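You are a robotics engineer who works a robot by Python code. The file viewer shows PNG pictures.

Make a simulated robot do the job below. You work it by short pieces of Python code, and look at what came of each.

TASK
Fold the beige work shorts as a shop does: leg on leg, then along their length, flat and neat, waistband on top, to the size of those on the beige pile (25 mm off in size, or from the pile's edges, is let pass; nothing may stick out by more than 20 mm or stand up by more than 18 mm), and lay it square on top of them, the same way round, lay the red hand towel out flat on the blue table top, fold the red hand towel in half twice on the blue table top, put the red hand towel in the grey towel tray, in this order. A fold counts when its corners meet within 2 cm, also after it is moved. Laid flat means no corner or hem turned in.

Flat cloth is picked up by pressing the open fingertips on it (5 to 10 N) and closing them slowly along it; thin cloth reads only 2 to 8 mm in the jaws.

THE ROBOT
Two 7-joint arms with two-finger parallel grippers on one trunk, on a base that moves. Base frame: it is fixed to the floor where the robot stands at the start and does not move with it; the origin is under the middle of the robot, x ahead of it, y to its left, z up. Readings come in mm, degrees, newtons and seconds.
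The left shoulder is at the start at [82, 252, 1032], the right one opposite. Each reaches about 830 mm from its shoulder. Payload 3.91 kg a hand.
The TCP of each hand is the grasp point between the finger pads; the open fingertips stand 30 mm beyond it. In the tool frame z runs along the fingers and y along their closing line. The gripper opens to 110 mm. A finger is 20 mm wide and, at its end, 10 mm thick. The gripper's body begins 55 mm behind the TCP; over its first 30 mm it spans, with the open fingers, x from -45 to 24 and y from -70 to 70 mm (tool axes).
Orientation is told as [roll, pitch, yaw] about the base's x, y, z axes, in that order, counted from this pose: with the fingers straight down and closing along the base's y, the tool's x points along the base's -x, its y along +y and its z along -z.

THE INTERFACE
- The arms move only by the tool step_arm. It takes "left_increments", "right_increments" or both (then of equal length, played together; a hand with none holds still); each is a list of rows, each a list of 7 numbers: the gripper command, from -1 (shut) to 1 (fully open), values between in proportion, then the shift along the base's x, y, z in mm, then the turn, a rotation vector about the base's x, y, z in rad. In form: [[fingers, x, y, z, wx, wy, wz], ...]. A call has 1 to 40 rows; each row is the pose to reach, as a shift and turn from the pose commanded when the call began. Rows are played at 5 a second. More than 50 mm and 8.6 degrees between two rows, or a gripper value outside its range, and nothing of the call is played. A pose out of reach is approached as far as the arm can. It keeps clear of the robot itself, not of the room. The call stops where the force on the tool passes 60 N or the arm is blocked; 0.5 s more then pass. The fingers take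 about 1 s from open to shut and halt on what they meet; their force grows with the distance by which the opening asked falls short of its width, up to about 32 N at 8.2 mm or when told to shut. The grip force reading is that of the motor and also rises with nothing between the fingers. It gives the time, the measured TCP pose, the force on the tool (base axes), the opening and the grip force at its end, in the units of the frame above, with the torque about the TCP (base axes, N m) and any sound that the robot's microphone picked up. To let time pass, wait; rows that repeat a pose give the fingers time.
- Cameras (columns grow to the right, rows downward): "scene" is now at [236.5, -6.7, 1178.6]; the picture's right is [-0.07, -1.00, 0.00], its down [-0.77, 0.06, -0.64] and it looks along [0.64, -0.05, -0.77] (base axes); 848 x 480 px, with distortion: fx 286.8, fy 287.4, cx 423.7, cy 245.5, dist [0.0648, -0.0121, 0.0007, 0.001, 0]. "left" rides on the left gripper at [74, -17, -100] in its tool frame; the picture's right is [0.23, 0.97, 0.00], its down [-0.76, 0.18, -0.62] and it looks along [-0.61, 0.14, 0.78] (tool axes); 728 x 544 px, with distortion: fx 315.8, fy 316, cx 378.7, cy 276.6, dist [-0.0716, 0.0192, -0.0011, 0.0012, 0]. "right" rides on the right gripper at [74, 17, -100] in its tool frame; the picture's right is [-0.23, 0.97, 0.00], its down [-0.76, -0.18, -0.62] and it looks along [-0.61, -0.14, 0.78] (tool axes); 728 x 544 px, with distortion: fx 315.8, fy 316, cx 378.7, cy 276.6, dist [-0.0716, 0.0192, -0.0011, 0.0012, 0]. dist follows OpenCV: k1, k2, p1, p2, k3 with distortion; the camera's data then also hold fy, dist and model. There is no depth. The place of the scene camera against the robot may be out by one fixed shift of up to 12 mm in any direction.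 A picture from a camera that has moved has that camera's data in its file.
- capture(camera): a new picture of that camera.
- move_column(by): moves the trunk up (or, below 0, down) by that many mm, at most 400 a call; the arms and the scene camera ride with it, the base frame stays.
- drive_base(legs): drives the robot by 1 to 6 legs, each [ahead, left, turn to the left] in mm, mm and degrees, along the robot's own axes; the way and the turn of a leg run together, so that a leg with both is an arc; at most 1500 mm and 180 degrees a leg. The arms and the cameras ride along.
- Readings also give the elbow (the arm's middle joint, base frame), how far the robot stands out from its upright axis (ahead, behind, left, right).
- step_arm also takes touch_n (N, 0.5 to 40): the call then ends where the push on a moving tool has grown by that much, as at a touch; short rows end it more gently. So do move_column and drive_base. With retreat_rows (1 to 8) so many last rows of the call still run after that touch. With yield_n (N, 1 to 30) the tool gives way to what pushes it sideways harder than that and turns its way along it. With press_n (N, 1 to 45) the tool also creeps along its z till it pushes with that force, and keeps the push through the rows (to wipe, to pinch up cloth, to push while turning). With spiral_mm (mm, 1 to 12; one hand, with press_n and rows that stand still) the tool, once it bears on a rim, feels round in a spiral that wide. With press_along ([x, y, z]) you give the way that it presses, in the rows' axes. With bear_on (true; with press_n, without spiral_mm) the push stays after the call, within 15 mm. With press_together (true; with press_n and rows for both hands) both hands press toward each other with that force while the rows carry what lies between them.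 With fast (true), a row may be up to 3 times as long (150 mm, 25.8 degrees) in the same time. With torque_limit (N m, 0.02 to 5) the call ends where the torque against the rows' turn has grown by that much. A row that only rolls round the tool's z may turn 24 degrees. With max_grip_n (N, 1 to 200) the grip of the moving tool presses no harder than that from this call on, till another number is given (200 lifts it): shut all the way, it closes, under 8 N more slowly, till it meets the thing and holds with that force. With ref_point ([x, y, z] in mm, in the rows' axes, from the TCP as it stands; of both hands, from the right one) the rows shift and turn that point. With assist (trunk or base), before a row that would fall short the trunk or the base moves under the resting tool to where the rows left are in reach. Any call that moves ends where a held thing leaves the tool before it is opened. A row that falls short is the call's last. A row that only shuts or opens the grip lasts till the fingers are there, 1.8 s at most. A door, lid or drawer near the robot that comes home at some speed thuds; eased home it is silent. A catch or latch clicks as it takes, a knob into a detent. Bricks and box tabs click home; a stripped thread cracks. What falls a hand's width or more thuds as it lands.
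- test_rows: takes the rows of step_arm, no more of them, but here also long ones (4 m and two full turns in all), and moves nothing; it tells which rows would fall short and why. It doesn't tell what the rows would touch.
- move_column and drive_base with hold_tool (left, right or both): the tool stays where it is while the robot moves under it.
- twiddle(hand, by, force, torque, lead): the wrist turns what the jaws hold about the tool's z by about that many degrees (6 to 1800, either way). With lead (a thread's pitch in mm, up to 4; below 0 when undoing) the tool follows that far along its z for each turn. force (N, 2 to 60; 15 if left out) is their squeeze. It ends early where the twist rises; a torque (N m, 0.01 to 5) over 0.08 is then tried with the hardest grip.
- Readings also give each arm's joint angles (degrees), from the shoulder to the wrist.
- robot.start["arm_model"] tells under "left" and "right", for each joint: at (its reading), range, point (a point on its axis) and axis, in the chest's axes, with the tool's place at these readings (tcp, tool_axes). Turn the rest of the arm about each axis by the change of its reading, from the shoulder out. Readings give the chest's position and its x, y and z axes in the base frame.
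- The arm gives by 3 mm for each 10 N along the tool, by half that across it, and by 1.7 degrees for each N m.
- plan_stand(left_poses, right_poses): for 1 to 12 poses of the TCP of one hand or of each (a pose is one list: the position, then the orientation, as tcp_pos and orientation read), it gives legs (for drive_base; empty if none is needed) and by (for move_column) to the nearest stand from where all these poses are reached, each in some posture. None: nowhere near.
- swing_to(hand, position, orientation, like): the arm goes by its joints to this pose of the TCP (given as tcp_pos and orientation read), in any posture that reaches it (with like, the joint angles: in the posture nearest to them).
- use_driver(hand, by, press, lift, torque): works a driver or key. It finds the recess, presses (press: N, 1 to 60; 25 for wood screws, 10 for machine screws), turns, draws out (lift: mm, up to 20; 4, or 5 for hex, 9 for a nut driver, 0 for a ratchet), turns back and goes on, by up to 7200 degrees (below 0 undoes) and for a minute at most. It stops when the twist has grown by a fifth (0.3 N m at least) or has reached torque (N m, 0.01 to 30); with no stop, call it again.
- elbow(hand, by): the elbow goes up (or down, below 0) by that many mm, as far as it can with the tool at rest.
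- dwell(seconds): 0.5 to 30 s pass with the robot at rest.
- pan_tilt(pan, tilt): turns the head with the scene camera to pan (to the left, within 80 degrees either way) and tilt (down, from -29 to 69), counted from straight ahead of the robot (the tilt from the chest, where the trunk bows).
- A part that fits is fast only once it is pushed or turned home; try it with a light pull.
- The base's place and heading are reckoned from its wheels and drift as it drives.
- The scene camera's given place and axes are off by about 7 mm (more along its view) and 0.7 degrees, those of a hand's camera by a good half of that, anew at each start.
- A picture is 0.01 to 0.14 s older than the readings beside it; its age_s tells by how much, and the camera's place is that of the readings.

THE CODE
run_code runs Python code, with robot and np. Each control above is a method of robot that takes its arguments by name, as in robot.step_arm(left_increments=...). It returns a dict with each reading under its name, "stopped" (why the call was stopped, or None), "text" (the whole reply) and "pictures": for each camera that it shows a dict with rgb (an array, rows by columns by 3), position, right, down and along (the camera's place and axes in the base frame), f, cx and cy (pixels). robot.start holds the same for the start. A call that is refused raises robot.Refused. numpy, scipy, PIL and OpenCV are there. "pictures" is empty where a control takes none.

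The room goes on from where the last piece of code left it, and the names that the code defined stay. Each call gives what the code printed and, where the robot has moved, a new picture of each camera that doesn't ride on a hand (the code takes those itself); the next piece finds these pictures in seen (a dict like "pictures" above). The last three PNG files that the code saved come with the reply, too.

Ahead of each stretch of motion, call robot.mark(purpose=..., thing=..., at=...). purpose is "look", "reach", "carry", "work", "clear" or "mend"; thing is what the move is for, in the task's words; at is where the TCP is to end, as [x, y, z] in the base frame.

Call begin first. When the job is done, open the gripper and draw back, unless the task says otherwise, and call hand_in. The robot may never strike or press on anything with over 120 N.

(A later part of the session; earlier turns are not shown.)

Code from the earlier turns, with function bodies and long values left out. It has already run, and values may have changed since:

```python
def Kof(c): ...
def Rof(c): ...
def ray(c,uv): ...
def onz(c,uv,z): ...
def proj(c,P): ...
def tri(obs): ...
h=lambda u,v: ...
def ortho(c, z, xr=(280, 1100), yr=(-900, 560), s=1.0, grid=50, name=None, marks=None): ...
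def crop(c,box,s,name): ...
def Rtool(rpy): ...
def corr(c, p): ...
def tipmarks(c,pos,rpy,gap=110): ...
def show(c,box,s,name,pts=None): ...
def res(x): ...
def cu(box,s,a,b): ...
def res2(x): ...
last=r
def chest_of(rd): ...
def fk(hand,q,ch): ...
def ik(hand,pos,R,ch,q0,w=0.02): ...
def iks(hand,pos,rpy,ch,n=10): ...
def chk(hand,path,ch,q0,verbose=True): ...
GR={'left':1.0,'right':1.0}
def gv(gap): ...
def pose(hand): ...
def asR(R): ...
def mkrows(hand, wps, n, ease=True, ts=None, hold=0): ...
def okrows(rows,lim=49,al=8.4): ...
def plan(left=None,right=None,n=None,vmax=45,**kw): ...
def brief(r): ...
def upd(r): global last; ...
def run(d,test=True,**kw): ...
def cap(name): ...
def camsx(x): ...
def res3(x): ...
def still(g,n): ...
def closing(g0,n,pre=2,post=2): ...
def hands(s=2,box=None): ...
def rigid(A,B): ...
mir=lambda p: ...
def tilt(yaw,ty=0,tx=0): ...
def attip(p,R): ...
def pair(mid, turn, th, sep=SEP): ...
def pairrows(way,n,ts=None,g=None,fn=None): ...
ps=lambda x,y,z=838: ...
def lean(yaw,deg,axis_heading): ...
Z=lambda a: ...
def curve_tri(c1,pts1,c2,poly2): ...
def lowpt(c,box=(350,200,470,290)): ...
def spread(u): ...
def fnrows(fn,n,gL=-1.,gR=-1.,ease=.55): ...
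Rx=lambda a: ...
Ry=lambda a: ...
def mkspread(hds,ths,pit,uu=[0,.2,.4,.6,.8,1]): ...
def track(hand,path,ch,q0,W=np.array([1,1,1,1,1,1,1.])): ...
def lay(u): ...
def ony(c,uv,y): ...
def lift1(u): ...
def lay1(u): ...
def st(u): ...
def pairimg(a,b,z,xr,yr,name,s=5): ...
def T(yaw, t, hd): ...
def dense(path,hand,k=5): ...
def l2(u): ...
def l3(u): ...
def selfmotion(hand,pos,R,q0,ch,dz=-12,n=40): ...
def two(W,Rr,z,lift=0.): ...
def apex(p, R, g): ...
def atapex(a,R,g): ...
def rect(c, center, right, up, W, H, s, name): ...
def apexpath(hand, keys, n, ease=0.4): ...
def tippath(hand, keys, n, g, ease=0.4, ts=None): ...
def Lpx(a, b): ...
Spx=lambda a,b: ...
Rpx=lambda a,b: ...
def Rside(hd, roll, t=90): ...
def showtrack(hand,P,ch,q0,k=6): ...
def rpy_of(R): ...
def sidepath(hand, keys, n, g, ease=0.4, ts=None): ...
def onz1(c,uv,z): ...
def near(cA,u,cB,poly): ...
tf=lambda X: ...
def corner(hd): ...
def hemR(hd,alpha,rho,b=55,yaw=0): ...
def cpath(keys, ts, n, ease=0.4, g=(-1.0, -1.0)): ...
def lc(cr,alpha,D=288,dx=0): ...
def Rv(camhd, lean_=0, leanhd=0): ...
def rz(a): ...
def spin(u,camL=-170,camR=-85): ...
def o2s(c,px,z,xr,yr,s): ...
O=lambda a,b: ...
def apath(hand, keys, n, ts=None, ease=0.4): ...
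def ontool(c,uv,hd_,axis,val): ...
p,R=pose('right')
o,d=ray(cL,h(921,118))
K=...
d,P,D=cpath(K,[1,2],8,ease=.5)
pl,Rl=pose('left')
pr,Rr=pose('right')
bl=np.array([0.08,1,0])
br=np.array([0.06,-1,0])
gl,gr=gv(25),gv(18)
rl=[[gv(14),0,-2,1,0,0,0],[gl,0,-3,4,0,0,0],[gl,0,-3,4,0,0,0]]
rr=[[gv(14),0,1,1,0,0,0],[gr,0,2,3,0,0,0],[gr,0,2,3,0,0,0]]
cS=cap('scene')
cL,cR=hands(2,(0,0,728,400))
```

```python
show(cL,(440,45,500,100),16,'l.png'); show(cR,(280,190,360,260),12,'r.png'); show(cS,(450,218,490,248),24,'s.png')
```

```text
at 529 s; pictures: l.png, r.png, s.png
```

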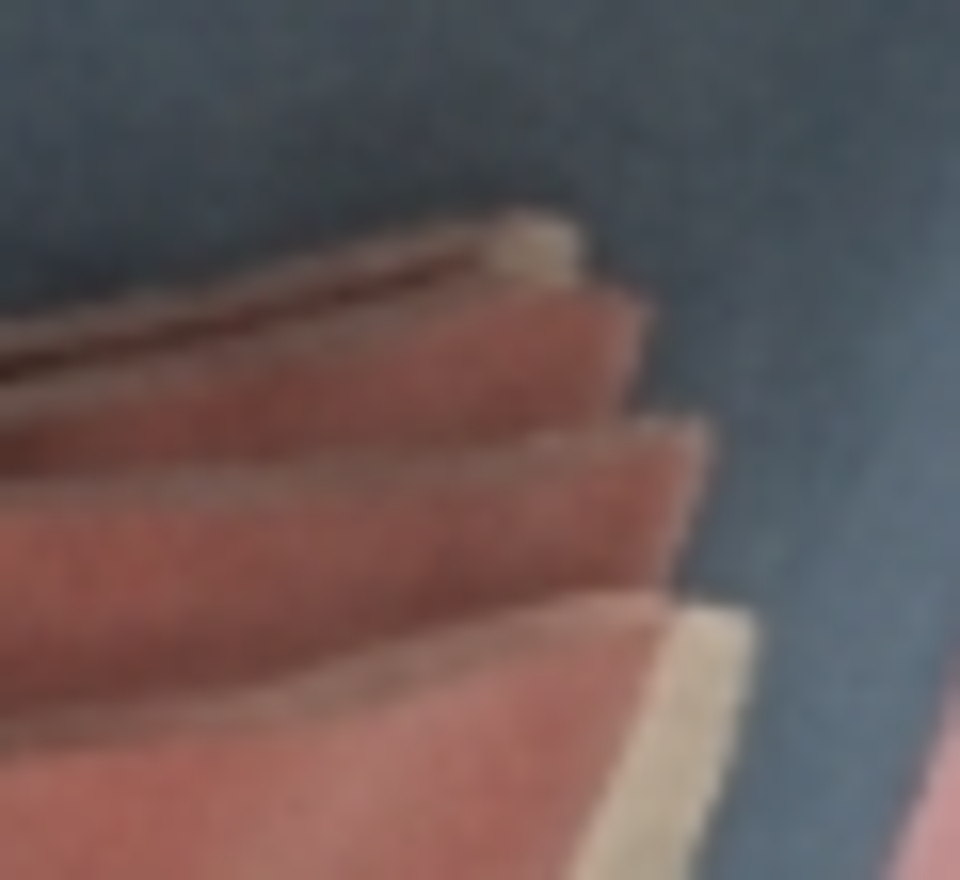

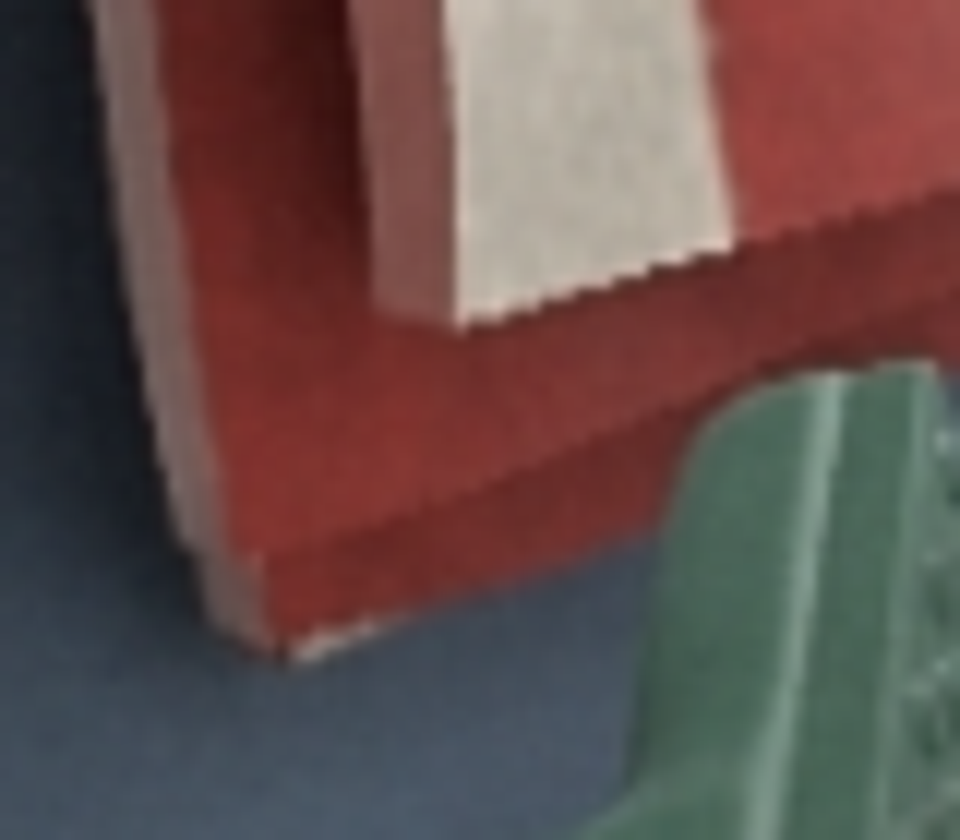

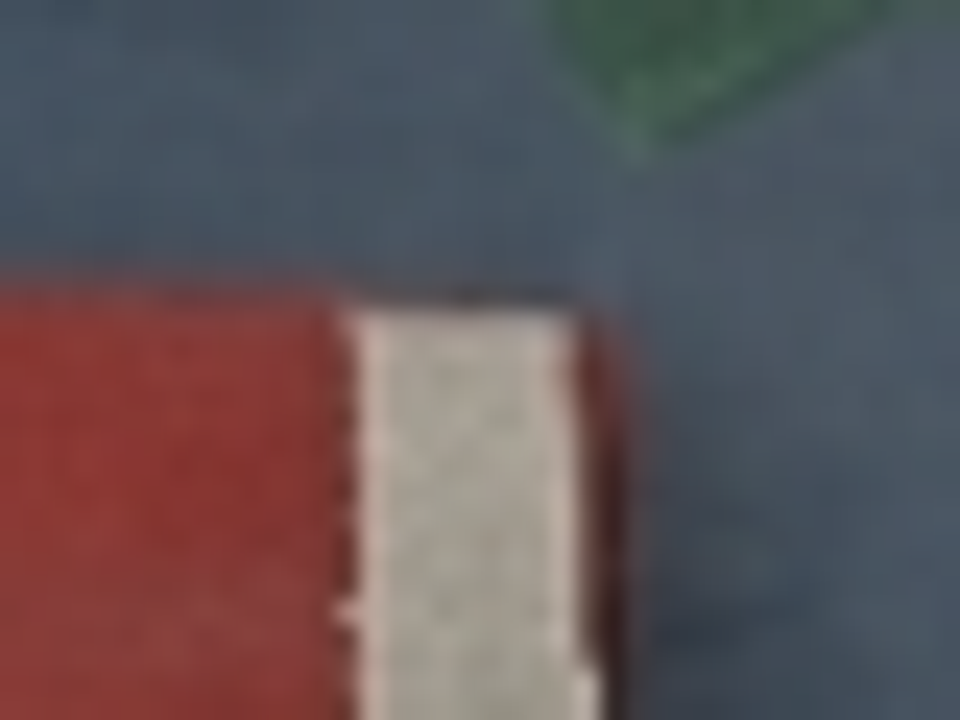

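```python
Lp=[(575,235),(645,305),(708,432),(755,618)]; Rp=[(300,662),(278,648),(255,556),(460,325)]
C4=[]
for a,b in zip(Lp,Rp):
    X,e=tri([(cL,cu((440,45),16,*a)),(cR,cu((280,190),12,*b))]); C4.append(X); print(X.round(1),e)
C4=np.array(C4)
print(np.round(np.linalg.norm(C4[:,None]-C4[None],axis=2),1)); print(np.round(np.linalg.norm(C4[:,None,:2]-C4[None,:,:2],axis=2),1))
print(tri([(cS,cu((450,218),24,572,312)),(cR,cu((280,190),12,460,325))]))
print(tri([(cS,cu((450,218),24,572,312)),(cL,cu((440,45),16,755,618))]))
show(cL,(320,50,500,280),4,'l.png'); show(cR,(230,0,500,260),4,'r.png')
```

```text
[ 620.8 -536.7  800.8] [3.1, 3.1]
[ 617.  -541.4  805.4] [3.0, 3.0]
[ 609.7 -545.5  810.9] [2.7, 2.7]
[ 601.4 -537.6  820. ] [2.2, 2.2]
[[ 0.   7.6 17.4 27.3]
 [ 7.6  0.  10.  21.7]
 [17.4 10.   0.  14.6]
 [27.3 21.7 14.6  0. ]]
[[ 0.   6.1 14.2 19.4]
 [ 6.1  0.   8.4 16.1]
 [14.2  8.4  0.  11.4]
 [19.4 16.1 11.4  0. ]]
(array([ 597.9, -546.4,  826.7]), [2.5, 2.5])
(array([ 598.4, -547.5,  819.2]), [2.9, 2.9])
at 529 s; pictures: l.png, r.png
```

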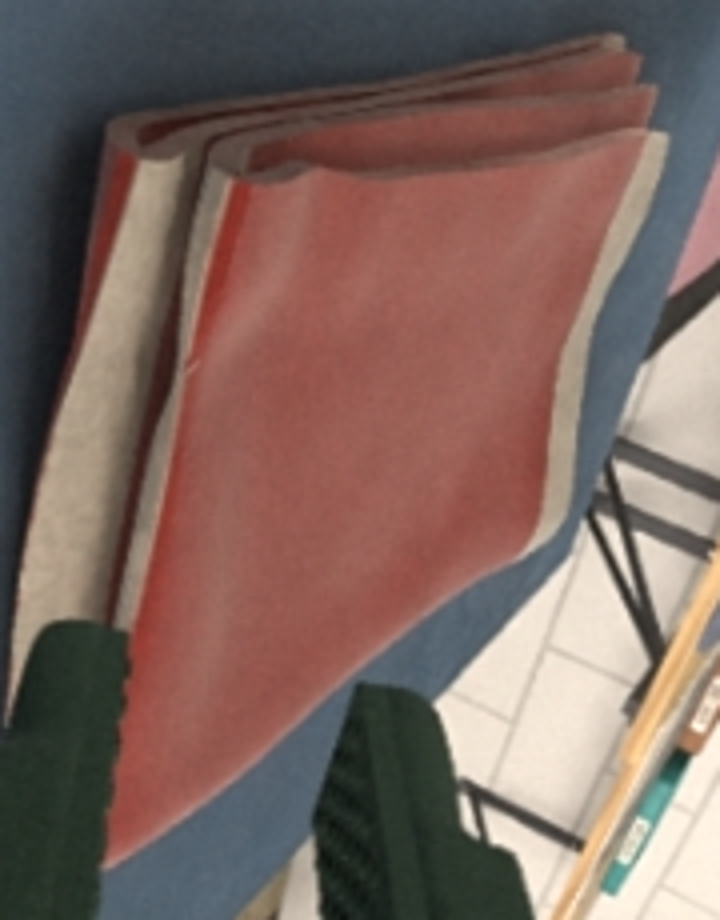

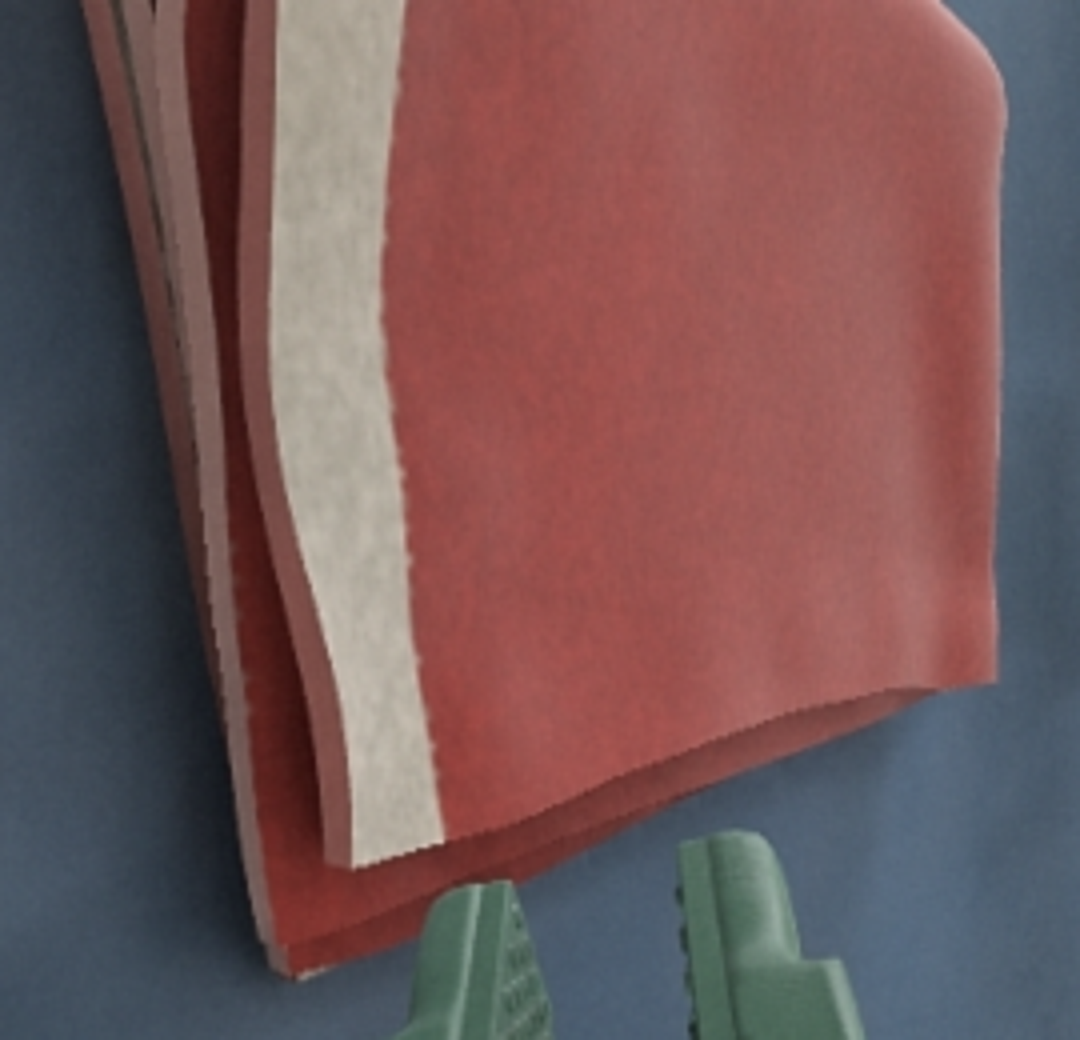

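```python
O=lambda a,b:proj(cS,np.array([720-b/2.5,-150-a/2.5,815]))[0]
inS=[O(*q) for q in [(952,280),(938,370),(922,460),(912,540),(903,595),(893,632)]]
BL=(320,50)
for q in [(645,135),(610,215),(575,300),(556,370),(549,450),(540,510),(524,552)]:
    X,e=near(cL,cu(BL,4,*q),cS,inS); print('hem stripe',X.round(),e)
BR=(230,0)
for q in [(445,842),(425,680),(400,480),(383,300),(390,150),(404,5)]:
    X,e=near(cR,cu(BR,4,*q),cS,inS); print('  R',X.round(),e)
for nm,a,b in[('top loop corner',O(403,160),(235,182))]:
    print(nm,tri([(cS,a),(cL,cu(BL,4,*b))]),tri([(cR,cu(BR,4,997,682)),(cL,cu(BL,4,*b))]))
print('low loop corner',onz1(cL,cu(BL,4,112,140),808).round())
print('near loop-end',tri([(cS,O(338,545)),(cL,cu(BL,4,105,865))]),tri([(cS,O(340,530)),(cR,cu(BR,4,1003,90))]))
show(cS,(330,210,495,305),7,'s.png')
```

```text
hem stripe [ 600. -529.  816.] 0.2
hem stripe [ 578. -526.  814.] 0.1
hem stripe [ 555. -522.  812.] 0.1
hem stripe [ 535. -519.  814.] 0.1
hem stripe [ 512. -515.  821.] 0.1
hem stripe [ 494. -512.  825.] 0.0
hem stripe [ 479. -509.  825.] 0.1
  R [ 602. -528.  825.] 3.1
  R [ 582. -525.  828.] 0.2
  R [ 558. -521.  828.] 0.1
  R [ 539. -518.  828.] 0.2
  R [ 524. -515.  831.] 0.1
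  R [ 511. -512.  834.] 0.2
top loop corner (array([ 641.6, -312. ,  824.2]), [2.9, 2.9]) (array([ 646.4, -296.7,  831.2]), [0.7, 0.7])
low loop corner [ 644. -301.  808.]
near loop-end (array([ 503.8, -289.8,  816.9]), [5.2, 5.2]) (array([ 506.3, -286.5,  825.1]), [5.3, 5.3])
at 529 s; pictures: s.png
```

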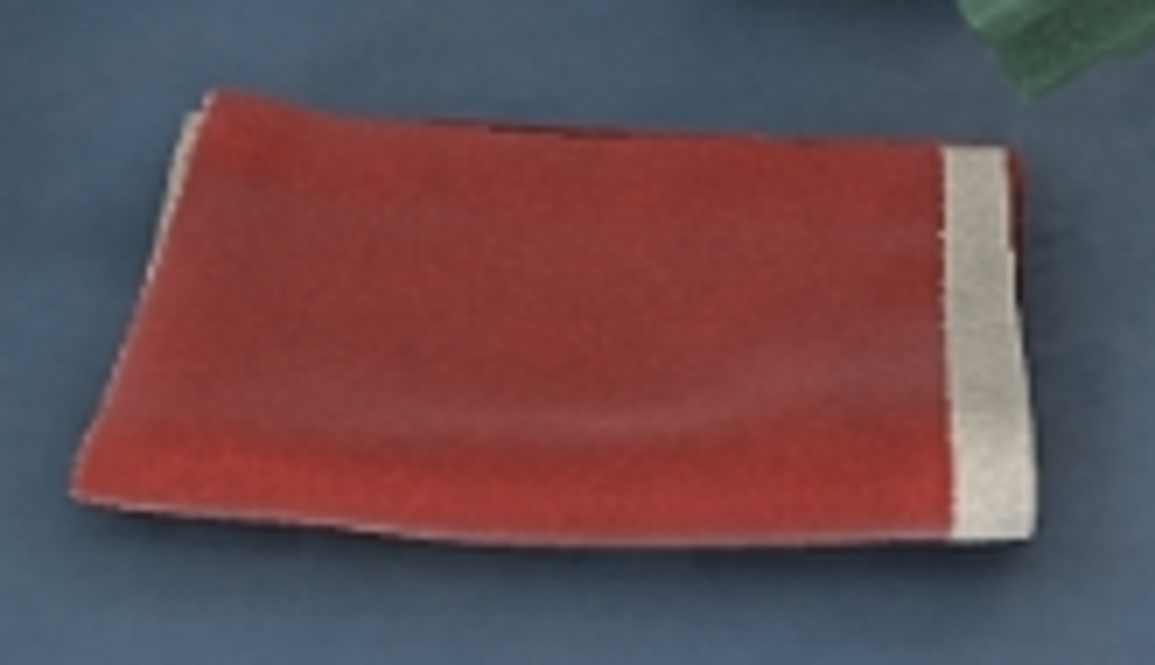

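```python
pr=pose('right')[0]
Rp=Rv(174); s0=np.array([483,-481,0.]); ud=np.array([np.cos(np.radians(-7)),np.sin(np.radians(-7)),0])
robot.mark(purpose='mend',thing='red hand towel',at=[497.,-483.,857.])
d=plan(right=[((540,-530,900),Rside(92,0,30),gv(40)),(s0+[0,0,880],Rp,gv(50)),(s0+[0,0,858],Rp,gv(50))],ts=[1,2,2.6],n=12)
run(d)
cL=cap('left'); cR=cap('right')
show(cL,(400,40,540,200),6,'l.png'); show(cR,(180,60,600,330),3,'r.png')
```

```text
Traceback (most recent call last):
  File "code237", line 5, in <module>
    d=plan(right=[((540,-530,900),Rside(92,0,30),gv(40)),(s0+[0,0,880],Rp,gv(50)),(s0+[0,0,858],Rp,gv(50))],ts=[1,2,2.6],n=12)
  File "code12", line 34, in plan
    raise Exception('too long')
Exception: too long
at 529 s; pictures: none, as the robot has not moved
```

```python
d=plan(right=[((540,-530,900),Rside(92,0,30),gv(40)),(s0+[0,0,880],Rp,gv(50)),(s0+[0,0,858],Rp,gv(50))],ts=[1,2,2.6])
print(len(d['right_increments']))
run(d)
cL=cap('left'); cR=cap('right')
show(cL,(400,40,540,230),5,'l.png'); show(cR,(180,60,600,330),3,'r.png')
```

```text
13
t 531.5 stopped None
  left [614.2, -224.0, 884.7] [58.2, -0.3, 166.9] F [-0.6, 0.2, 0.3] gap 24.8 gf 0.0 q [106, 20, -57, 28, -63, 97, -4]
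  right [483.1, -480.7, 858.0] [-0.1, 0.1, -5.9] F [0.4, -0.2, -0.3] gap 49.7 gf 0.0 q [109, 20, -76, 90, 78, -99, 72]
  > right joints allow a turn about the tool's z of: [100.0, -240.0]
at 532 s; pictures: scene, l.png, r.png
```

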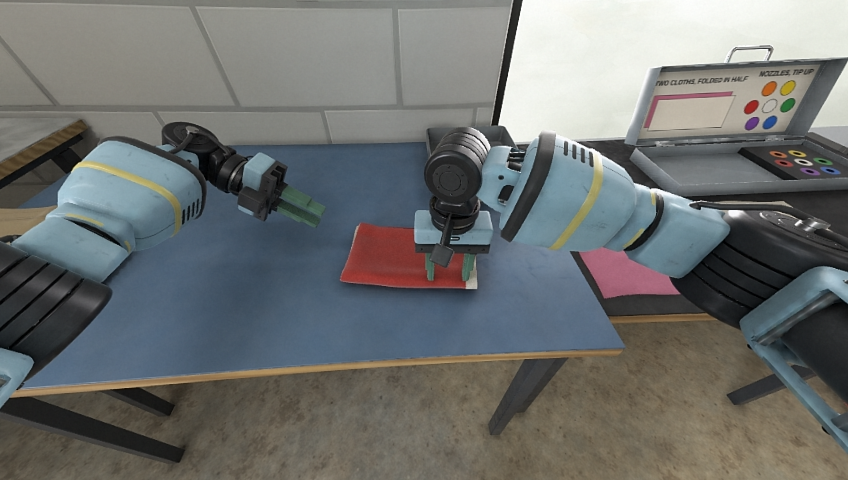

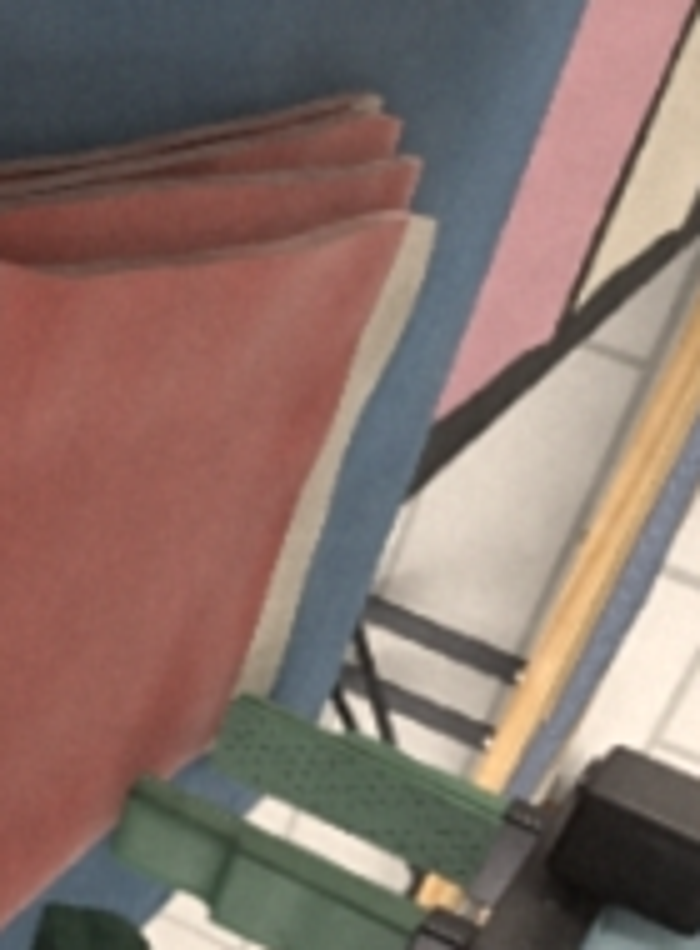

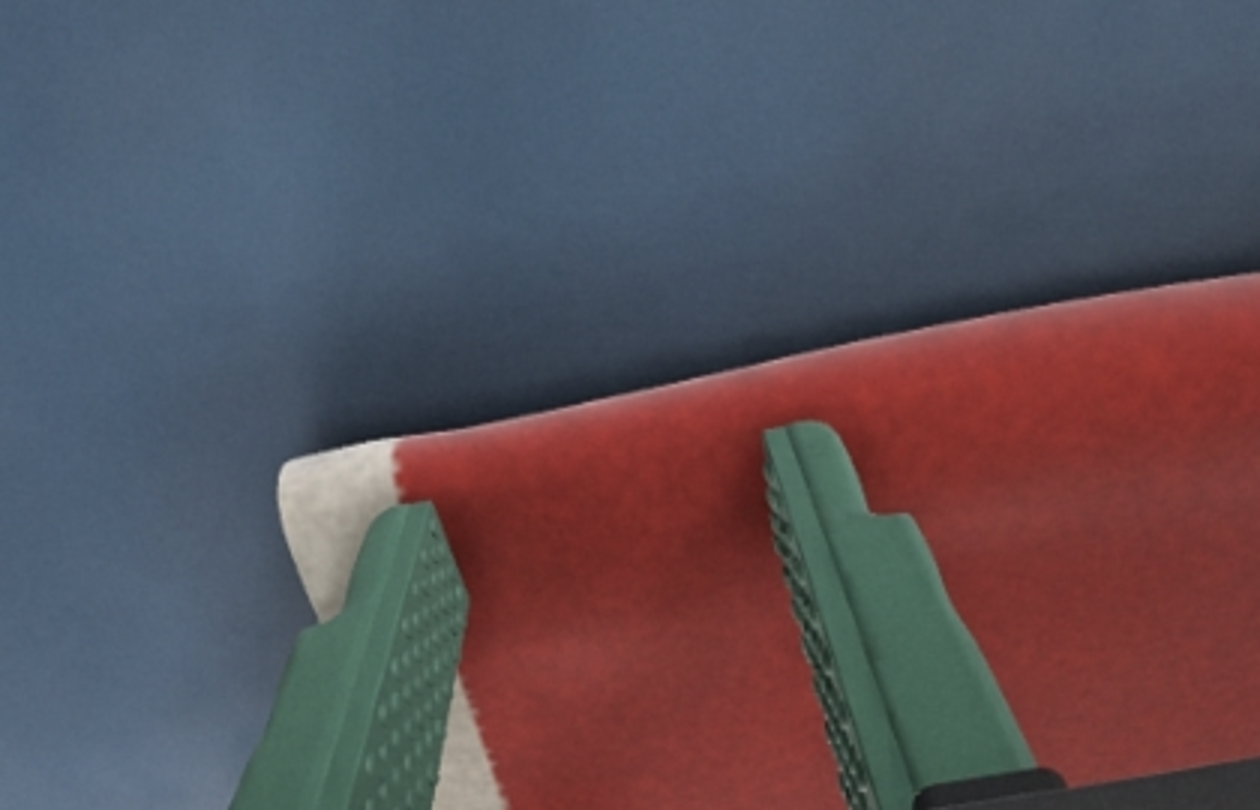

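```python
cL0=cL
pr=pose('right')[0]
run(plan(right=[(pr+ud*13+[0,0,-1.5],None,None)],n=5))
cL=cap('left'); cR=cap('right')
show(cL,(400,40,540,230),5,'l.png'); show(cR,(180,60,600,330),3,'r.png'); show(cL,(440,45,500,100),16,'l2.png')
```

```text
t 533.1 stopped None
  left [614.2, -224.0, 884.7] [58.2, -0.3, 166.9] F [-0.4, -0.1, 0.2] gap 24.8 gf 0.0 q [106, 20, -57, 28, -63, 97, -4]
  right [495.7, -481.6, 857.0] [0.0, 0.1, -5.9] F [0.2, 0.0, -0.3] gap 49.7 gf 0.0 q [109, 19, -76, 86, 78, -99, 69]
  > right joints allow a turn about the tool's z of: [110.0, -240.0]
at 533 s; pictures: scene, l.png, r.png, l2.png
```

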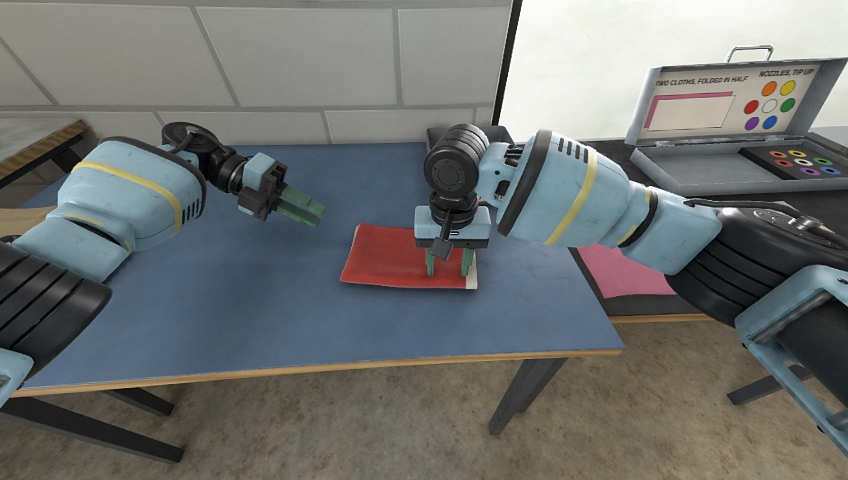

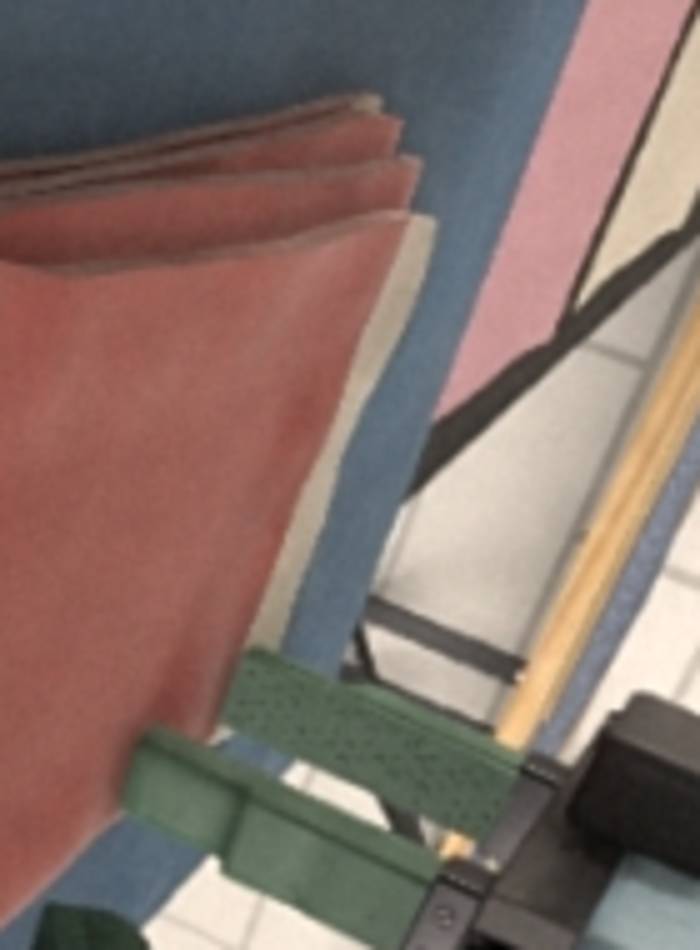

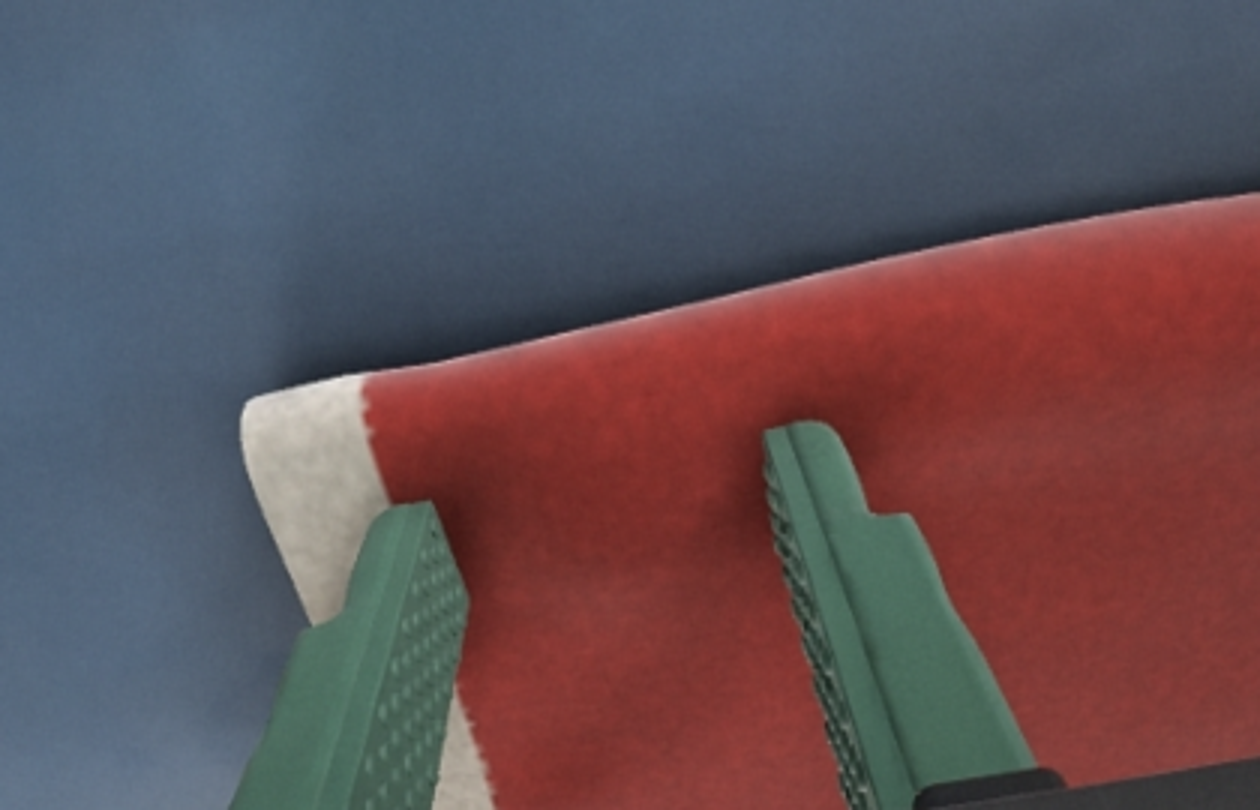

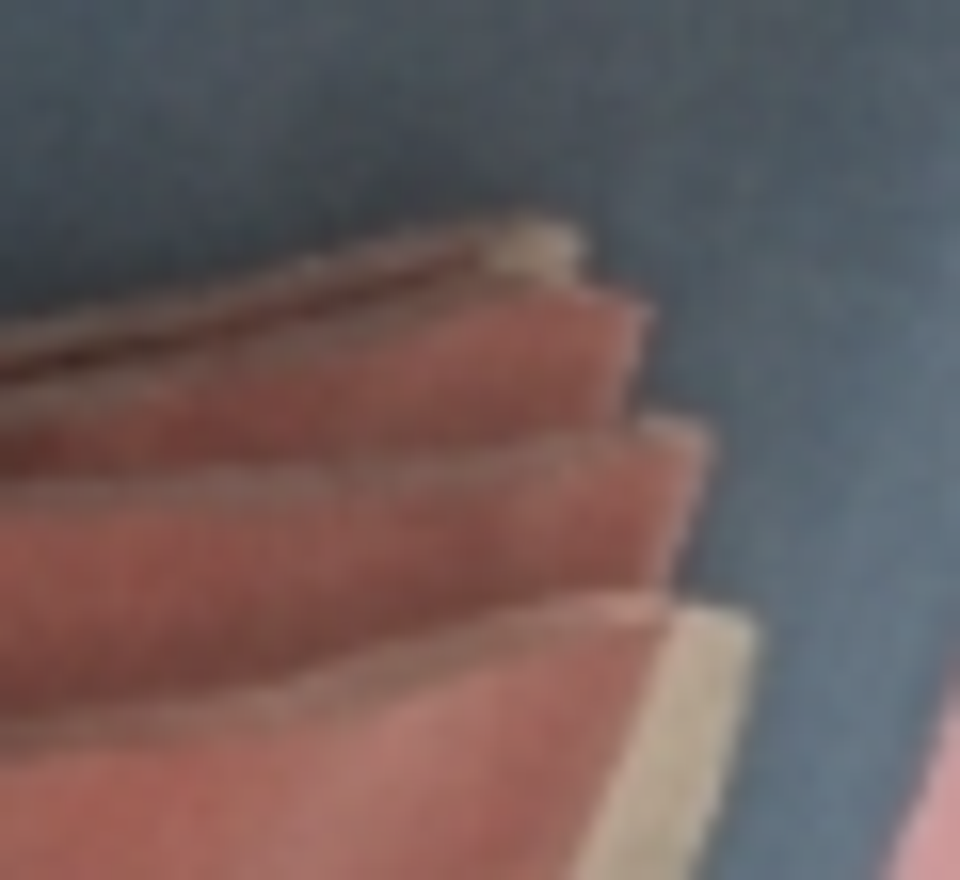

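```python
ch=chest_of(last)
p0c=np.array([555,-418,0.]); p1c=np.array([441,-480,0.])
def spin2(u): return (p0c+np.array([(p1c-p0c)[0]*u**1.8,(p1c-p0c)[1]*u,851]),Rv(173-84.6*u))
P=[pose('right')]+[(np.round(spin2(u)[0]),spin2(u)[1]) for u in(0,.5,1)]
P+=[((380,-560,900),Rv(20,25,80)),((328,-590,850),Rside(79,-188,55))]
showtrack('right',P,ch,last['right_joint angles'])
for R,nm in[(Rside(0,0,50),'cam left'),(Rside(0,180,50),'cam right'),(Rside(25,0,50),'hd25 cam left'),(Rside(25,180,50),'hd25 cam right')]:
    for y in(-440,-500):
        print(nm,y,robot.plan_stand(right_poses=[[325,y,830]+list(map(float,rpy_of(R)))])['text'][:160].replace('\n',' | '))
```

```text
[ 495.7 -481.6  857. ] [-1.   0.1  0. ] [122.  20. -94.  86.  90. -86.  70.] 0 [ 337. -745. 1069.]
[ 555. -418.  851.] [-1.   0.1  0. ] [120.   4. -94.  59.  91. -86.  61.] 0 [ 351. -649. 1061.]
[ 522. -449.  851.] [-0.7  0.8  0. ] [121.  13. -94.  75.  90. -86. 110.] 0 [ 347. -702. 1064.]
[ 441. -480.  851.] [0. 1. 0.] [121.  24. -95. 100.  89. -85. 166.] 0 [ 330. -767. 1067.]
(380, -560, 900) [0.9 0.3 0.2] [ 162.   39. -147.  116.  153.  -35.  172.] 17 [ 233. -852. 1228.]
(328, -590, 850) [ 1.  -0.1  0.1] [ 148.   68. -147.  130.  155.  -17.  172.] 5 [ 146. -957. 1111.]
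cam left -440 legs: [] | by: 0.0
cam left -500 legs: [] | by: 100.0
cam right -440 legs: [] | by: 0.0
cam right -500 legs: [] | by: 100.0
hd25 cam left -440 legs: [] | by: 0.0
hd25 cam left -500 legs: [] | by: 100.0
hd25 cam right -440 legs: [] | by: 0.0
hd25 cam right -500 legs: [] | by: 100.0
at 533 s; pictures: scene
```

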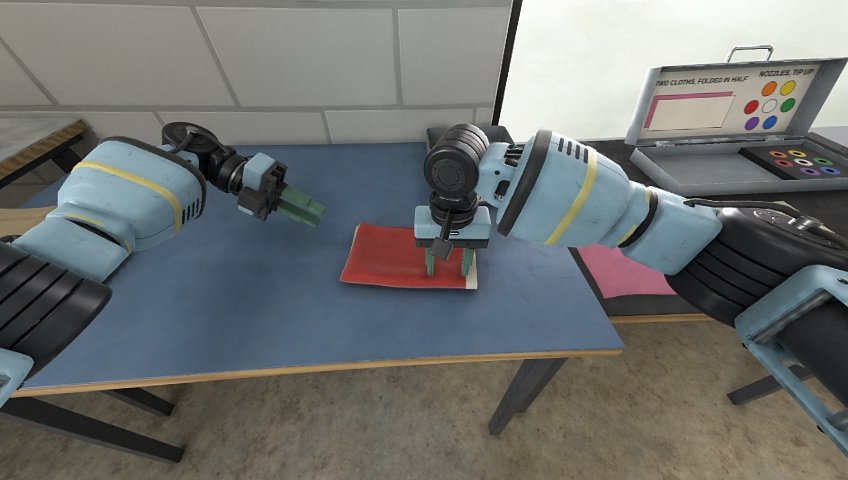

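```python
p1c=np.array([441,-445,0.])
def spin2(u): return (p0c+np.array([(p1c-p0c)[0]*u**1.8,(p1c-p0c)[1]*u,850]),Rv(-7-84.6*u))
P=[pose('left')]+[(np.round(spin2(u)[0]),spin2(u)[1]) for u in(0,.5,1)]
showtrack('left',P,ch,last['left_joint angles'])
pr=pose('right')[0]
d=plan(left=[((590,-300,900),Rside(-100,0,38),gv(60)),(spin2(0)[0]+[0,10,32],spin2(0)[1],gv(100)),(spin2(0)[0]+[0,0,4],spin2(0)[1],gv(100))],
       right=[(pr+[-8,-10,25],None,gv(50)),((385,-565,905),Rside(84,-4,32),gv(60)),((318,-590,895),Rside(80,-8,50),gv(70))],ts=[.7,2,2.7])
print(len(d['left_increments']))
robot.mark(purpose='reach',thing='red hand towel',at=list(map(float,spin2(0)[0])))
run(d)
r=run({'left_increments':still(GR['left'],5)},press_n=5)
cL=cap('left'); show(cL,(0,0,728,400),1.5,'l.png')
```

```text
[ 614.2 -224.   884.7] [ 1.  -0.2 -0. ] [112.  22. -81.  28. -41.  92.  -8.] 0 [ 345.  -58. 1020.]
[ 555. -418.  850.] [ 1.  -0.1  0. ] [ 127.   -1. -109.   56.  -74.   78.   48.] 0 [ 358. -187. 1095.]
[ 522. -432.  850.] [ 0.7 -0.8  0. ] [ 128.    1. -106.   65.  -78.   78.   14.] 0 [ 359. -176. 1097.]
[ 441. -445.  850.] [-0. -1.  0.] [ 129.    5. -104.   86.  -82.   77.  -12.] 0 [ 359. -155. 1105.]
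12
t 536.0 stopped None
  left [555.3, -418.0, 854.4] [-0.2, 0.1, 173.0] F [-0.6, 0.5, 0.2] gap 100.3 gf 0.0 q [117, 1, -87, 56, -96, 90, 49]
  right [318.1, -590.9, 894.9] [49.5, -6.0, -5.1] F [0.9, 0.1, -0.9] gap 69.5 gf 0.0 q [75, 76, -51, 137, 103, -48, 49]
  > left joints allow a turn about the tool's z of: [220.0, -120.0]
  > right joints allow a turn about the tool's z of: [120.0, -220.0]
t 537.2 stopped None
  left [555.0, -417.9, 846.2] [-0.1, 0.1, 173.0] F [-0.5, 1.0, 1.6] gap 100.1 gf 0.0 q [116, 1, -87, 56, -96, 90, 49]
  right [318.0, -590.9, 894.6] [49.4, -5.9, -5.0] F [0.9, 0.3, -0.7] gap 69.5 gf 0.1 q [75, 76, -51, 137, 103, -48, 49]
  > left joints allow a turn about the tool's z of: [220.0, -120.0]
at 537 s; pictures: scene, l.png
```

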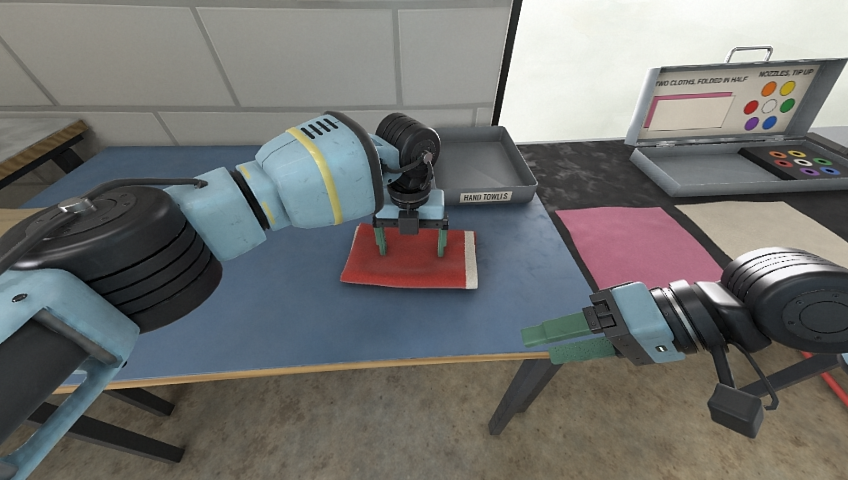

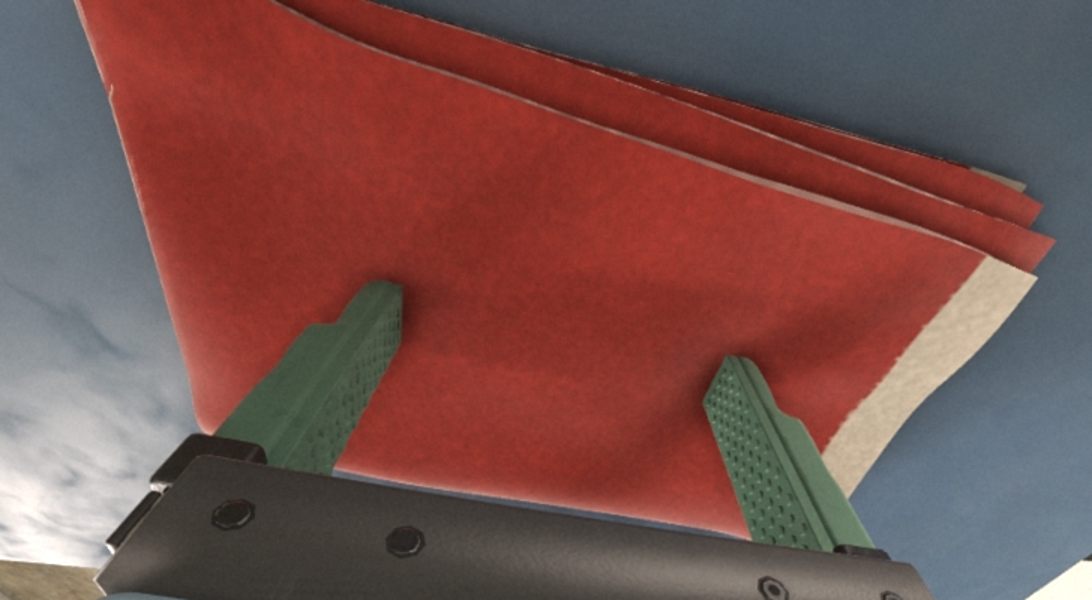

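```python
def stair(c,px,s,zs,box=(0,0)):
    X=np.array([onz1(c,cu(box,s,*q),z) for q,z in zip(px,zs)]); print(X.round(1).tolist()); print('rel',(X-X[0]).round(1).tolist()); return X
stair(cL,[(1026,187),(1043,205),(1055,241),(1037,279)],1.5,[802,806.5,811,818]);
ol=pose('left')[0]-spin2(0)[0]
d=fnrows(lambda u:((spin2(u)[0]+ol,spin2(u)[1]),None),20,GR['left'],ease=.5)
d['left_increments']=still(GR['left'],2)+d['left_increments']
robot.mark(purpose='work',thing='red hand towel',at=list(map(float,spin2(1)[0])))
run(d,press_n=5)
cS=cap('scene'); cL,cR=hands(2,(0,0,728,400))
```

```text
[[615.4, -543.6, 802.0], [612.1, -547.8, 806.5], [604.0, -554.1, 811.0], [594.7, -549.4, 818.0]]
rel [[0.0, 0.0, 0.0], [-3.3, -4.1, 4.5], [-11.4, -10.5, 9.0], [-20.7, -5.8, 16.0]]
t 542.0 stopped None
  left [441.6, -444.6, 842.7] [-0.5, 0.0, 88.3] F [1.2, 0.2, 5.2] gap 100.1 gf 0.1 q [116, 6, -90, 86, -96, 89, -11]
  right [317.9, -590.9, 894.7] [49.4, -5.9, -5.0] F [0.9, 0.2, -0.7] gap 69.5 gf 0.1 q [75, 76, -51, 137, 103, -48, 49]
  > left joints allow a turn about the tool's z of: [160.0, -190.0]
at 542 s; pictures: scene, c1.png, c2.png
```

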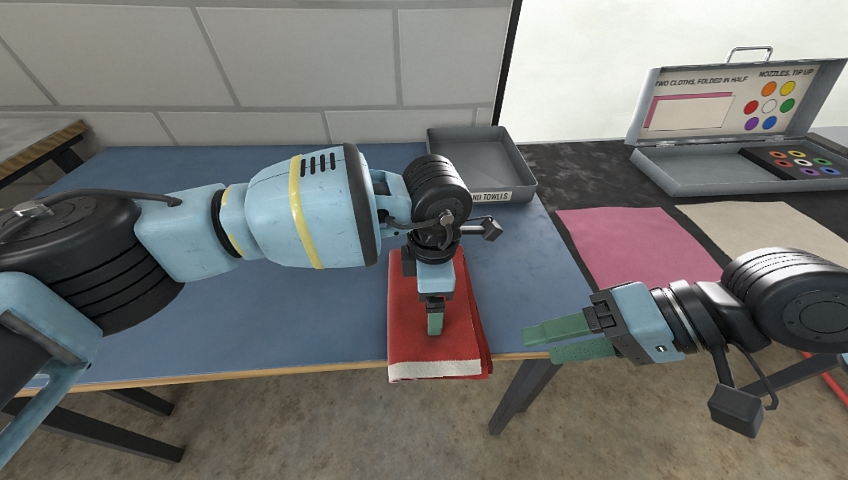

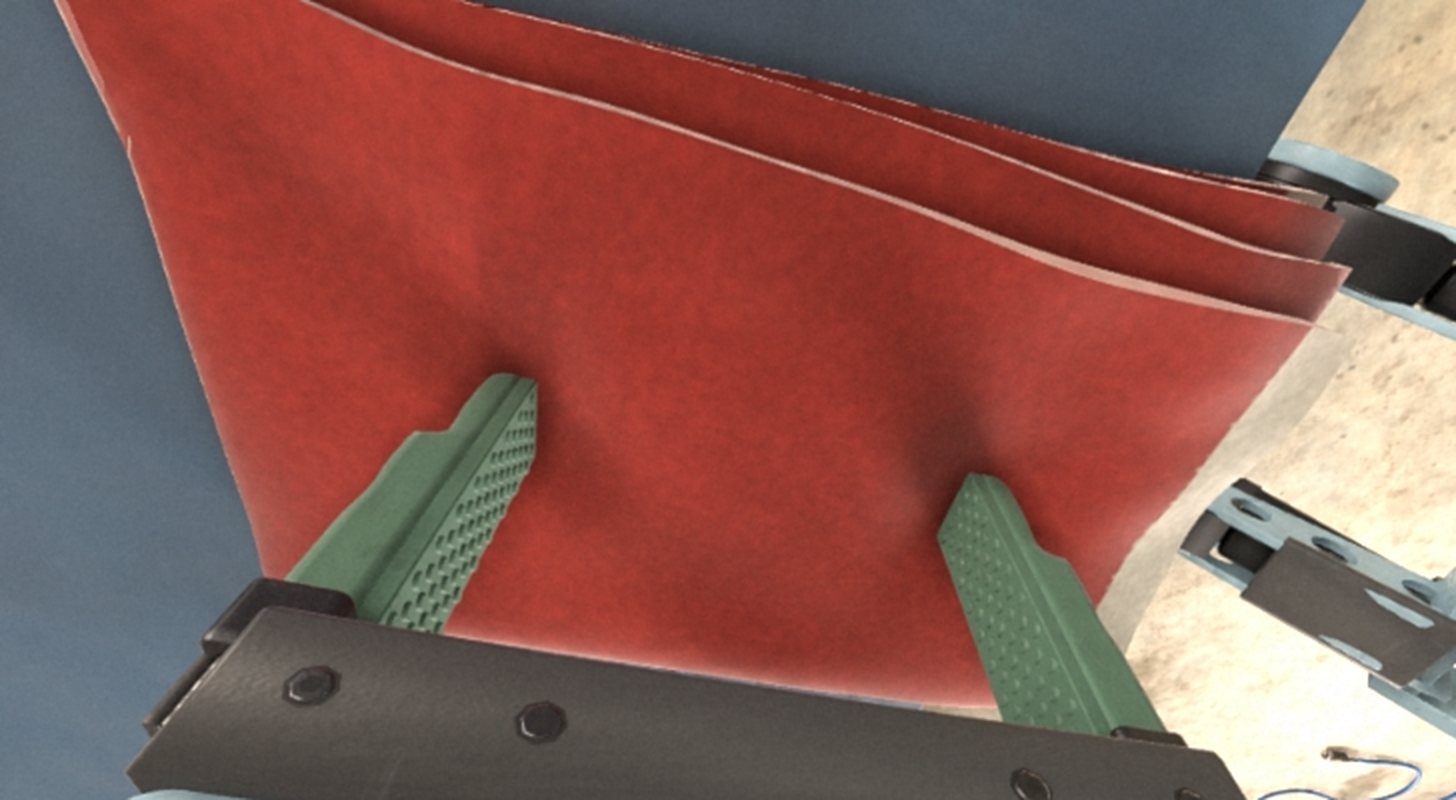

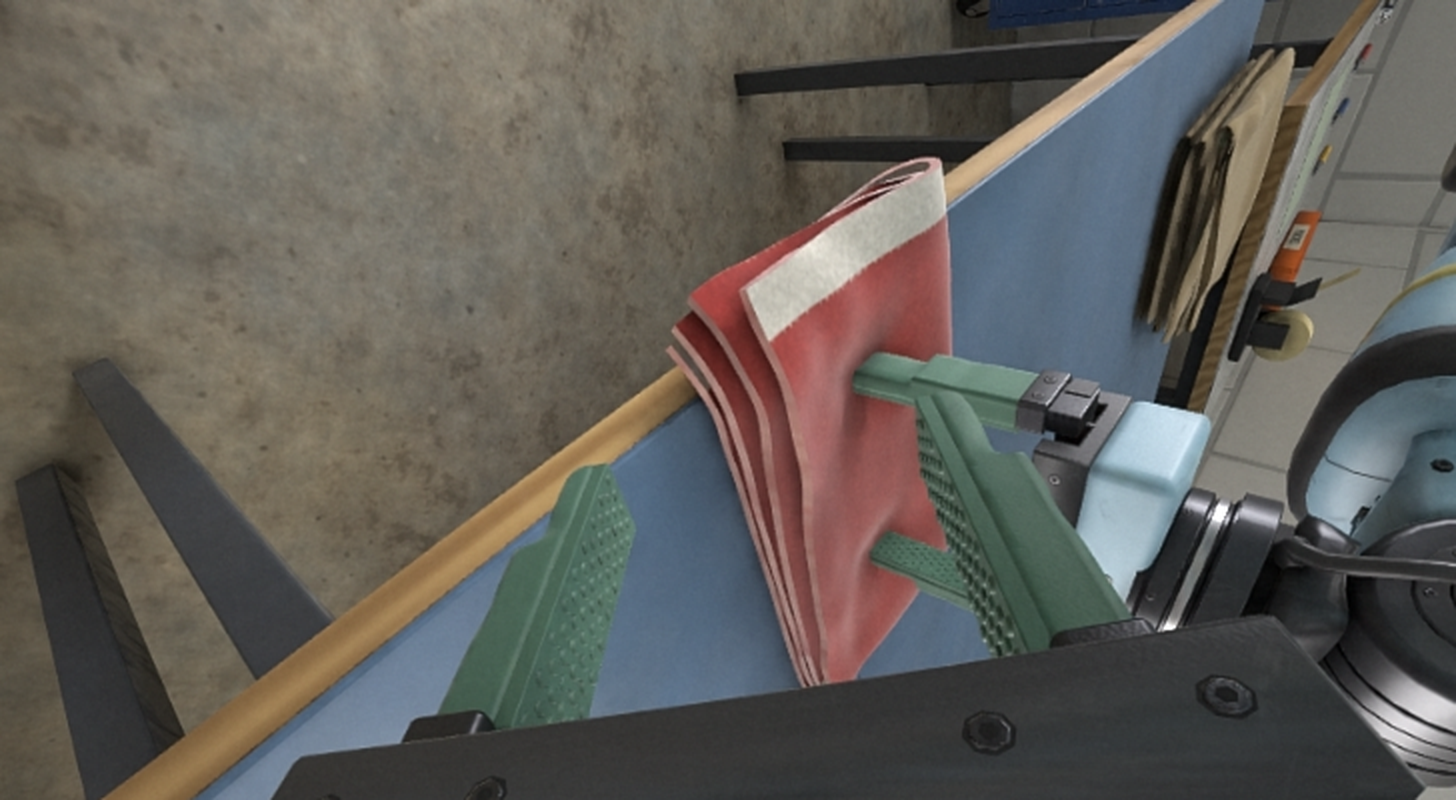

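```python
show(cL,(600,70,700,200),8,'l.png'); show(cR,(320,120,410,220),10,'r.png'); show(cS,(455,345,505,390),20,'s.png')
for a,b in [((1327,196),(669,348)),((1343,222),(674,328)),((1350,270),(692,298)),((1355,337),(745,288))]:
    print(tri([(cL,h(*a)),(cR,h(*b))]))
print('edge',[onz1(cR,h(*q),803).round() for q in[(700,398),(612,462),(400,590)]])
```

```text
(array([ 332.8, -522.4,  791.5]), [0.4, 0.4])
(array([ 326.8, -518.8,  793.1]), [0.4, 0.4])
(array([ 320. , -510.4,  796.1]), [0.9, 0.9])
(array([ 320.7, -499.1,  809.9]), [1.5, 1.5])
edge [array([ 349., -524.,  803.]), array([ 346., -567.,  803.]), array([ 334., -639.,  803.])]
at 542 s; pictures: l.png, r.png, s.png
```

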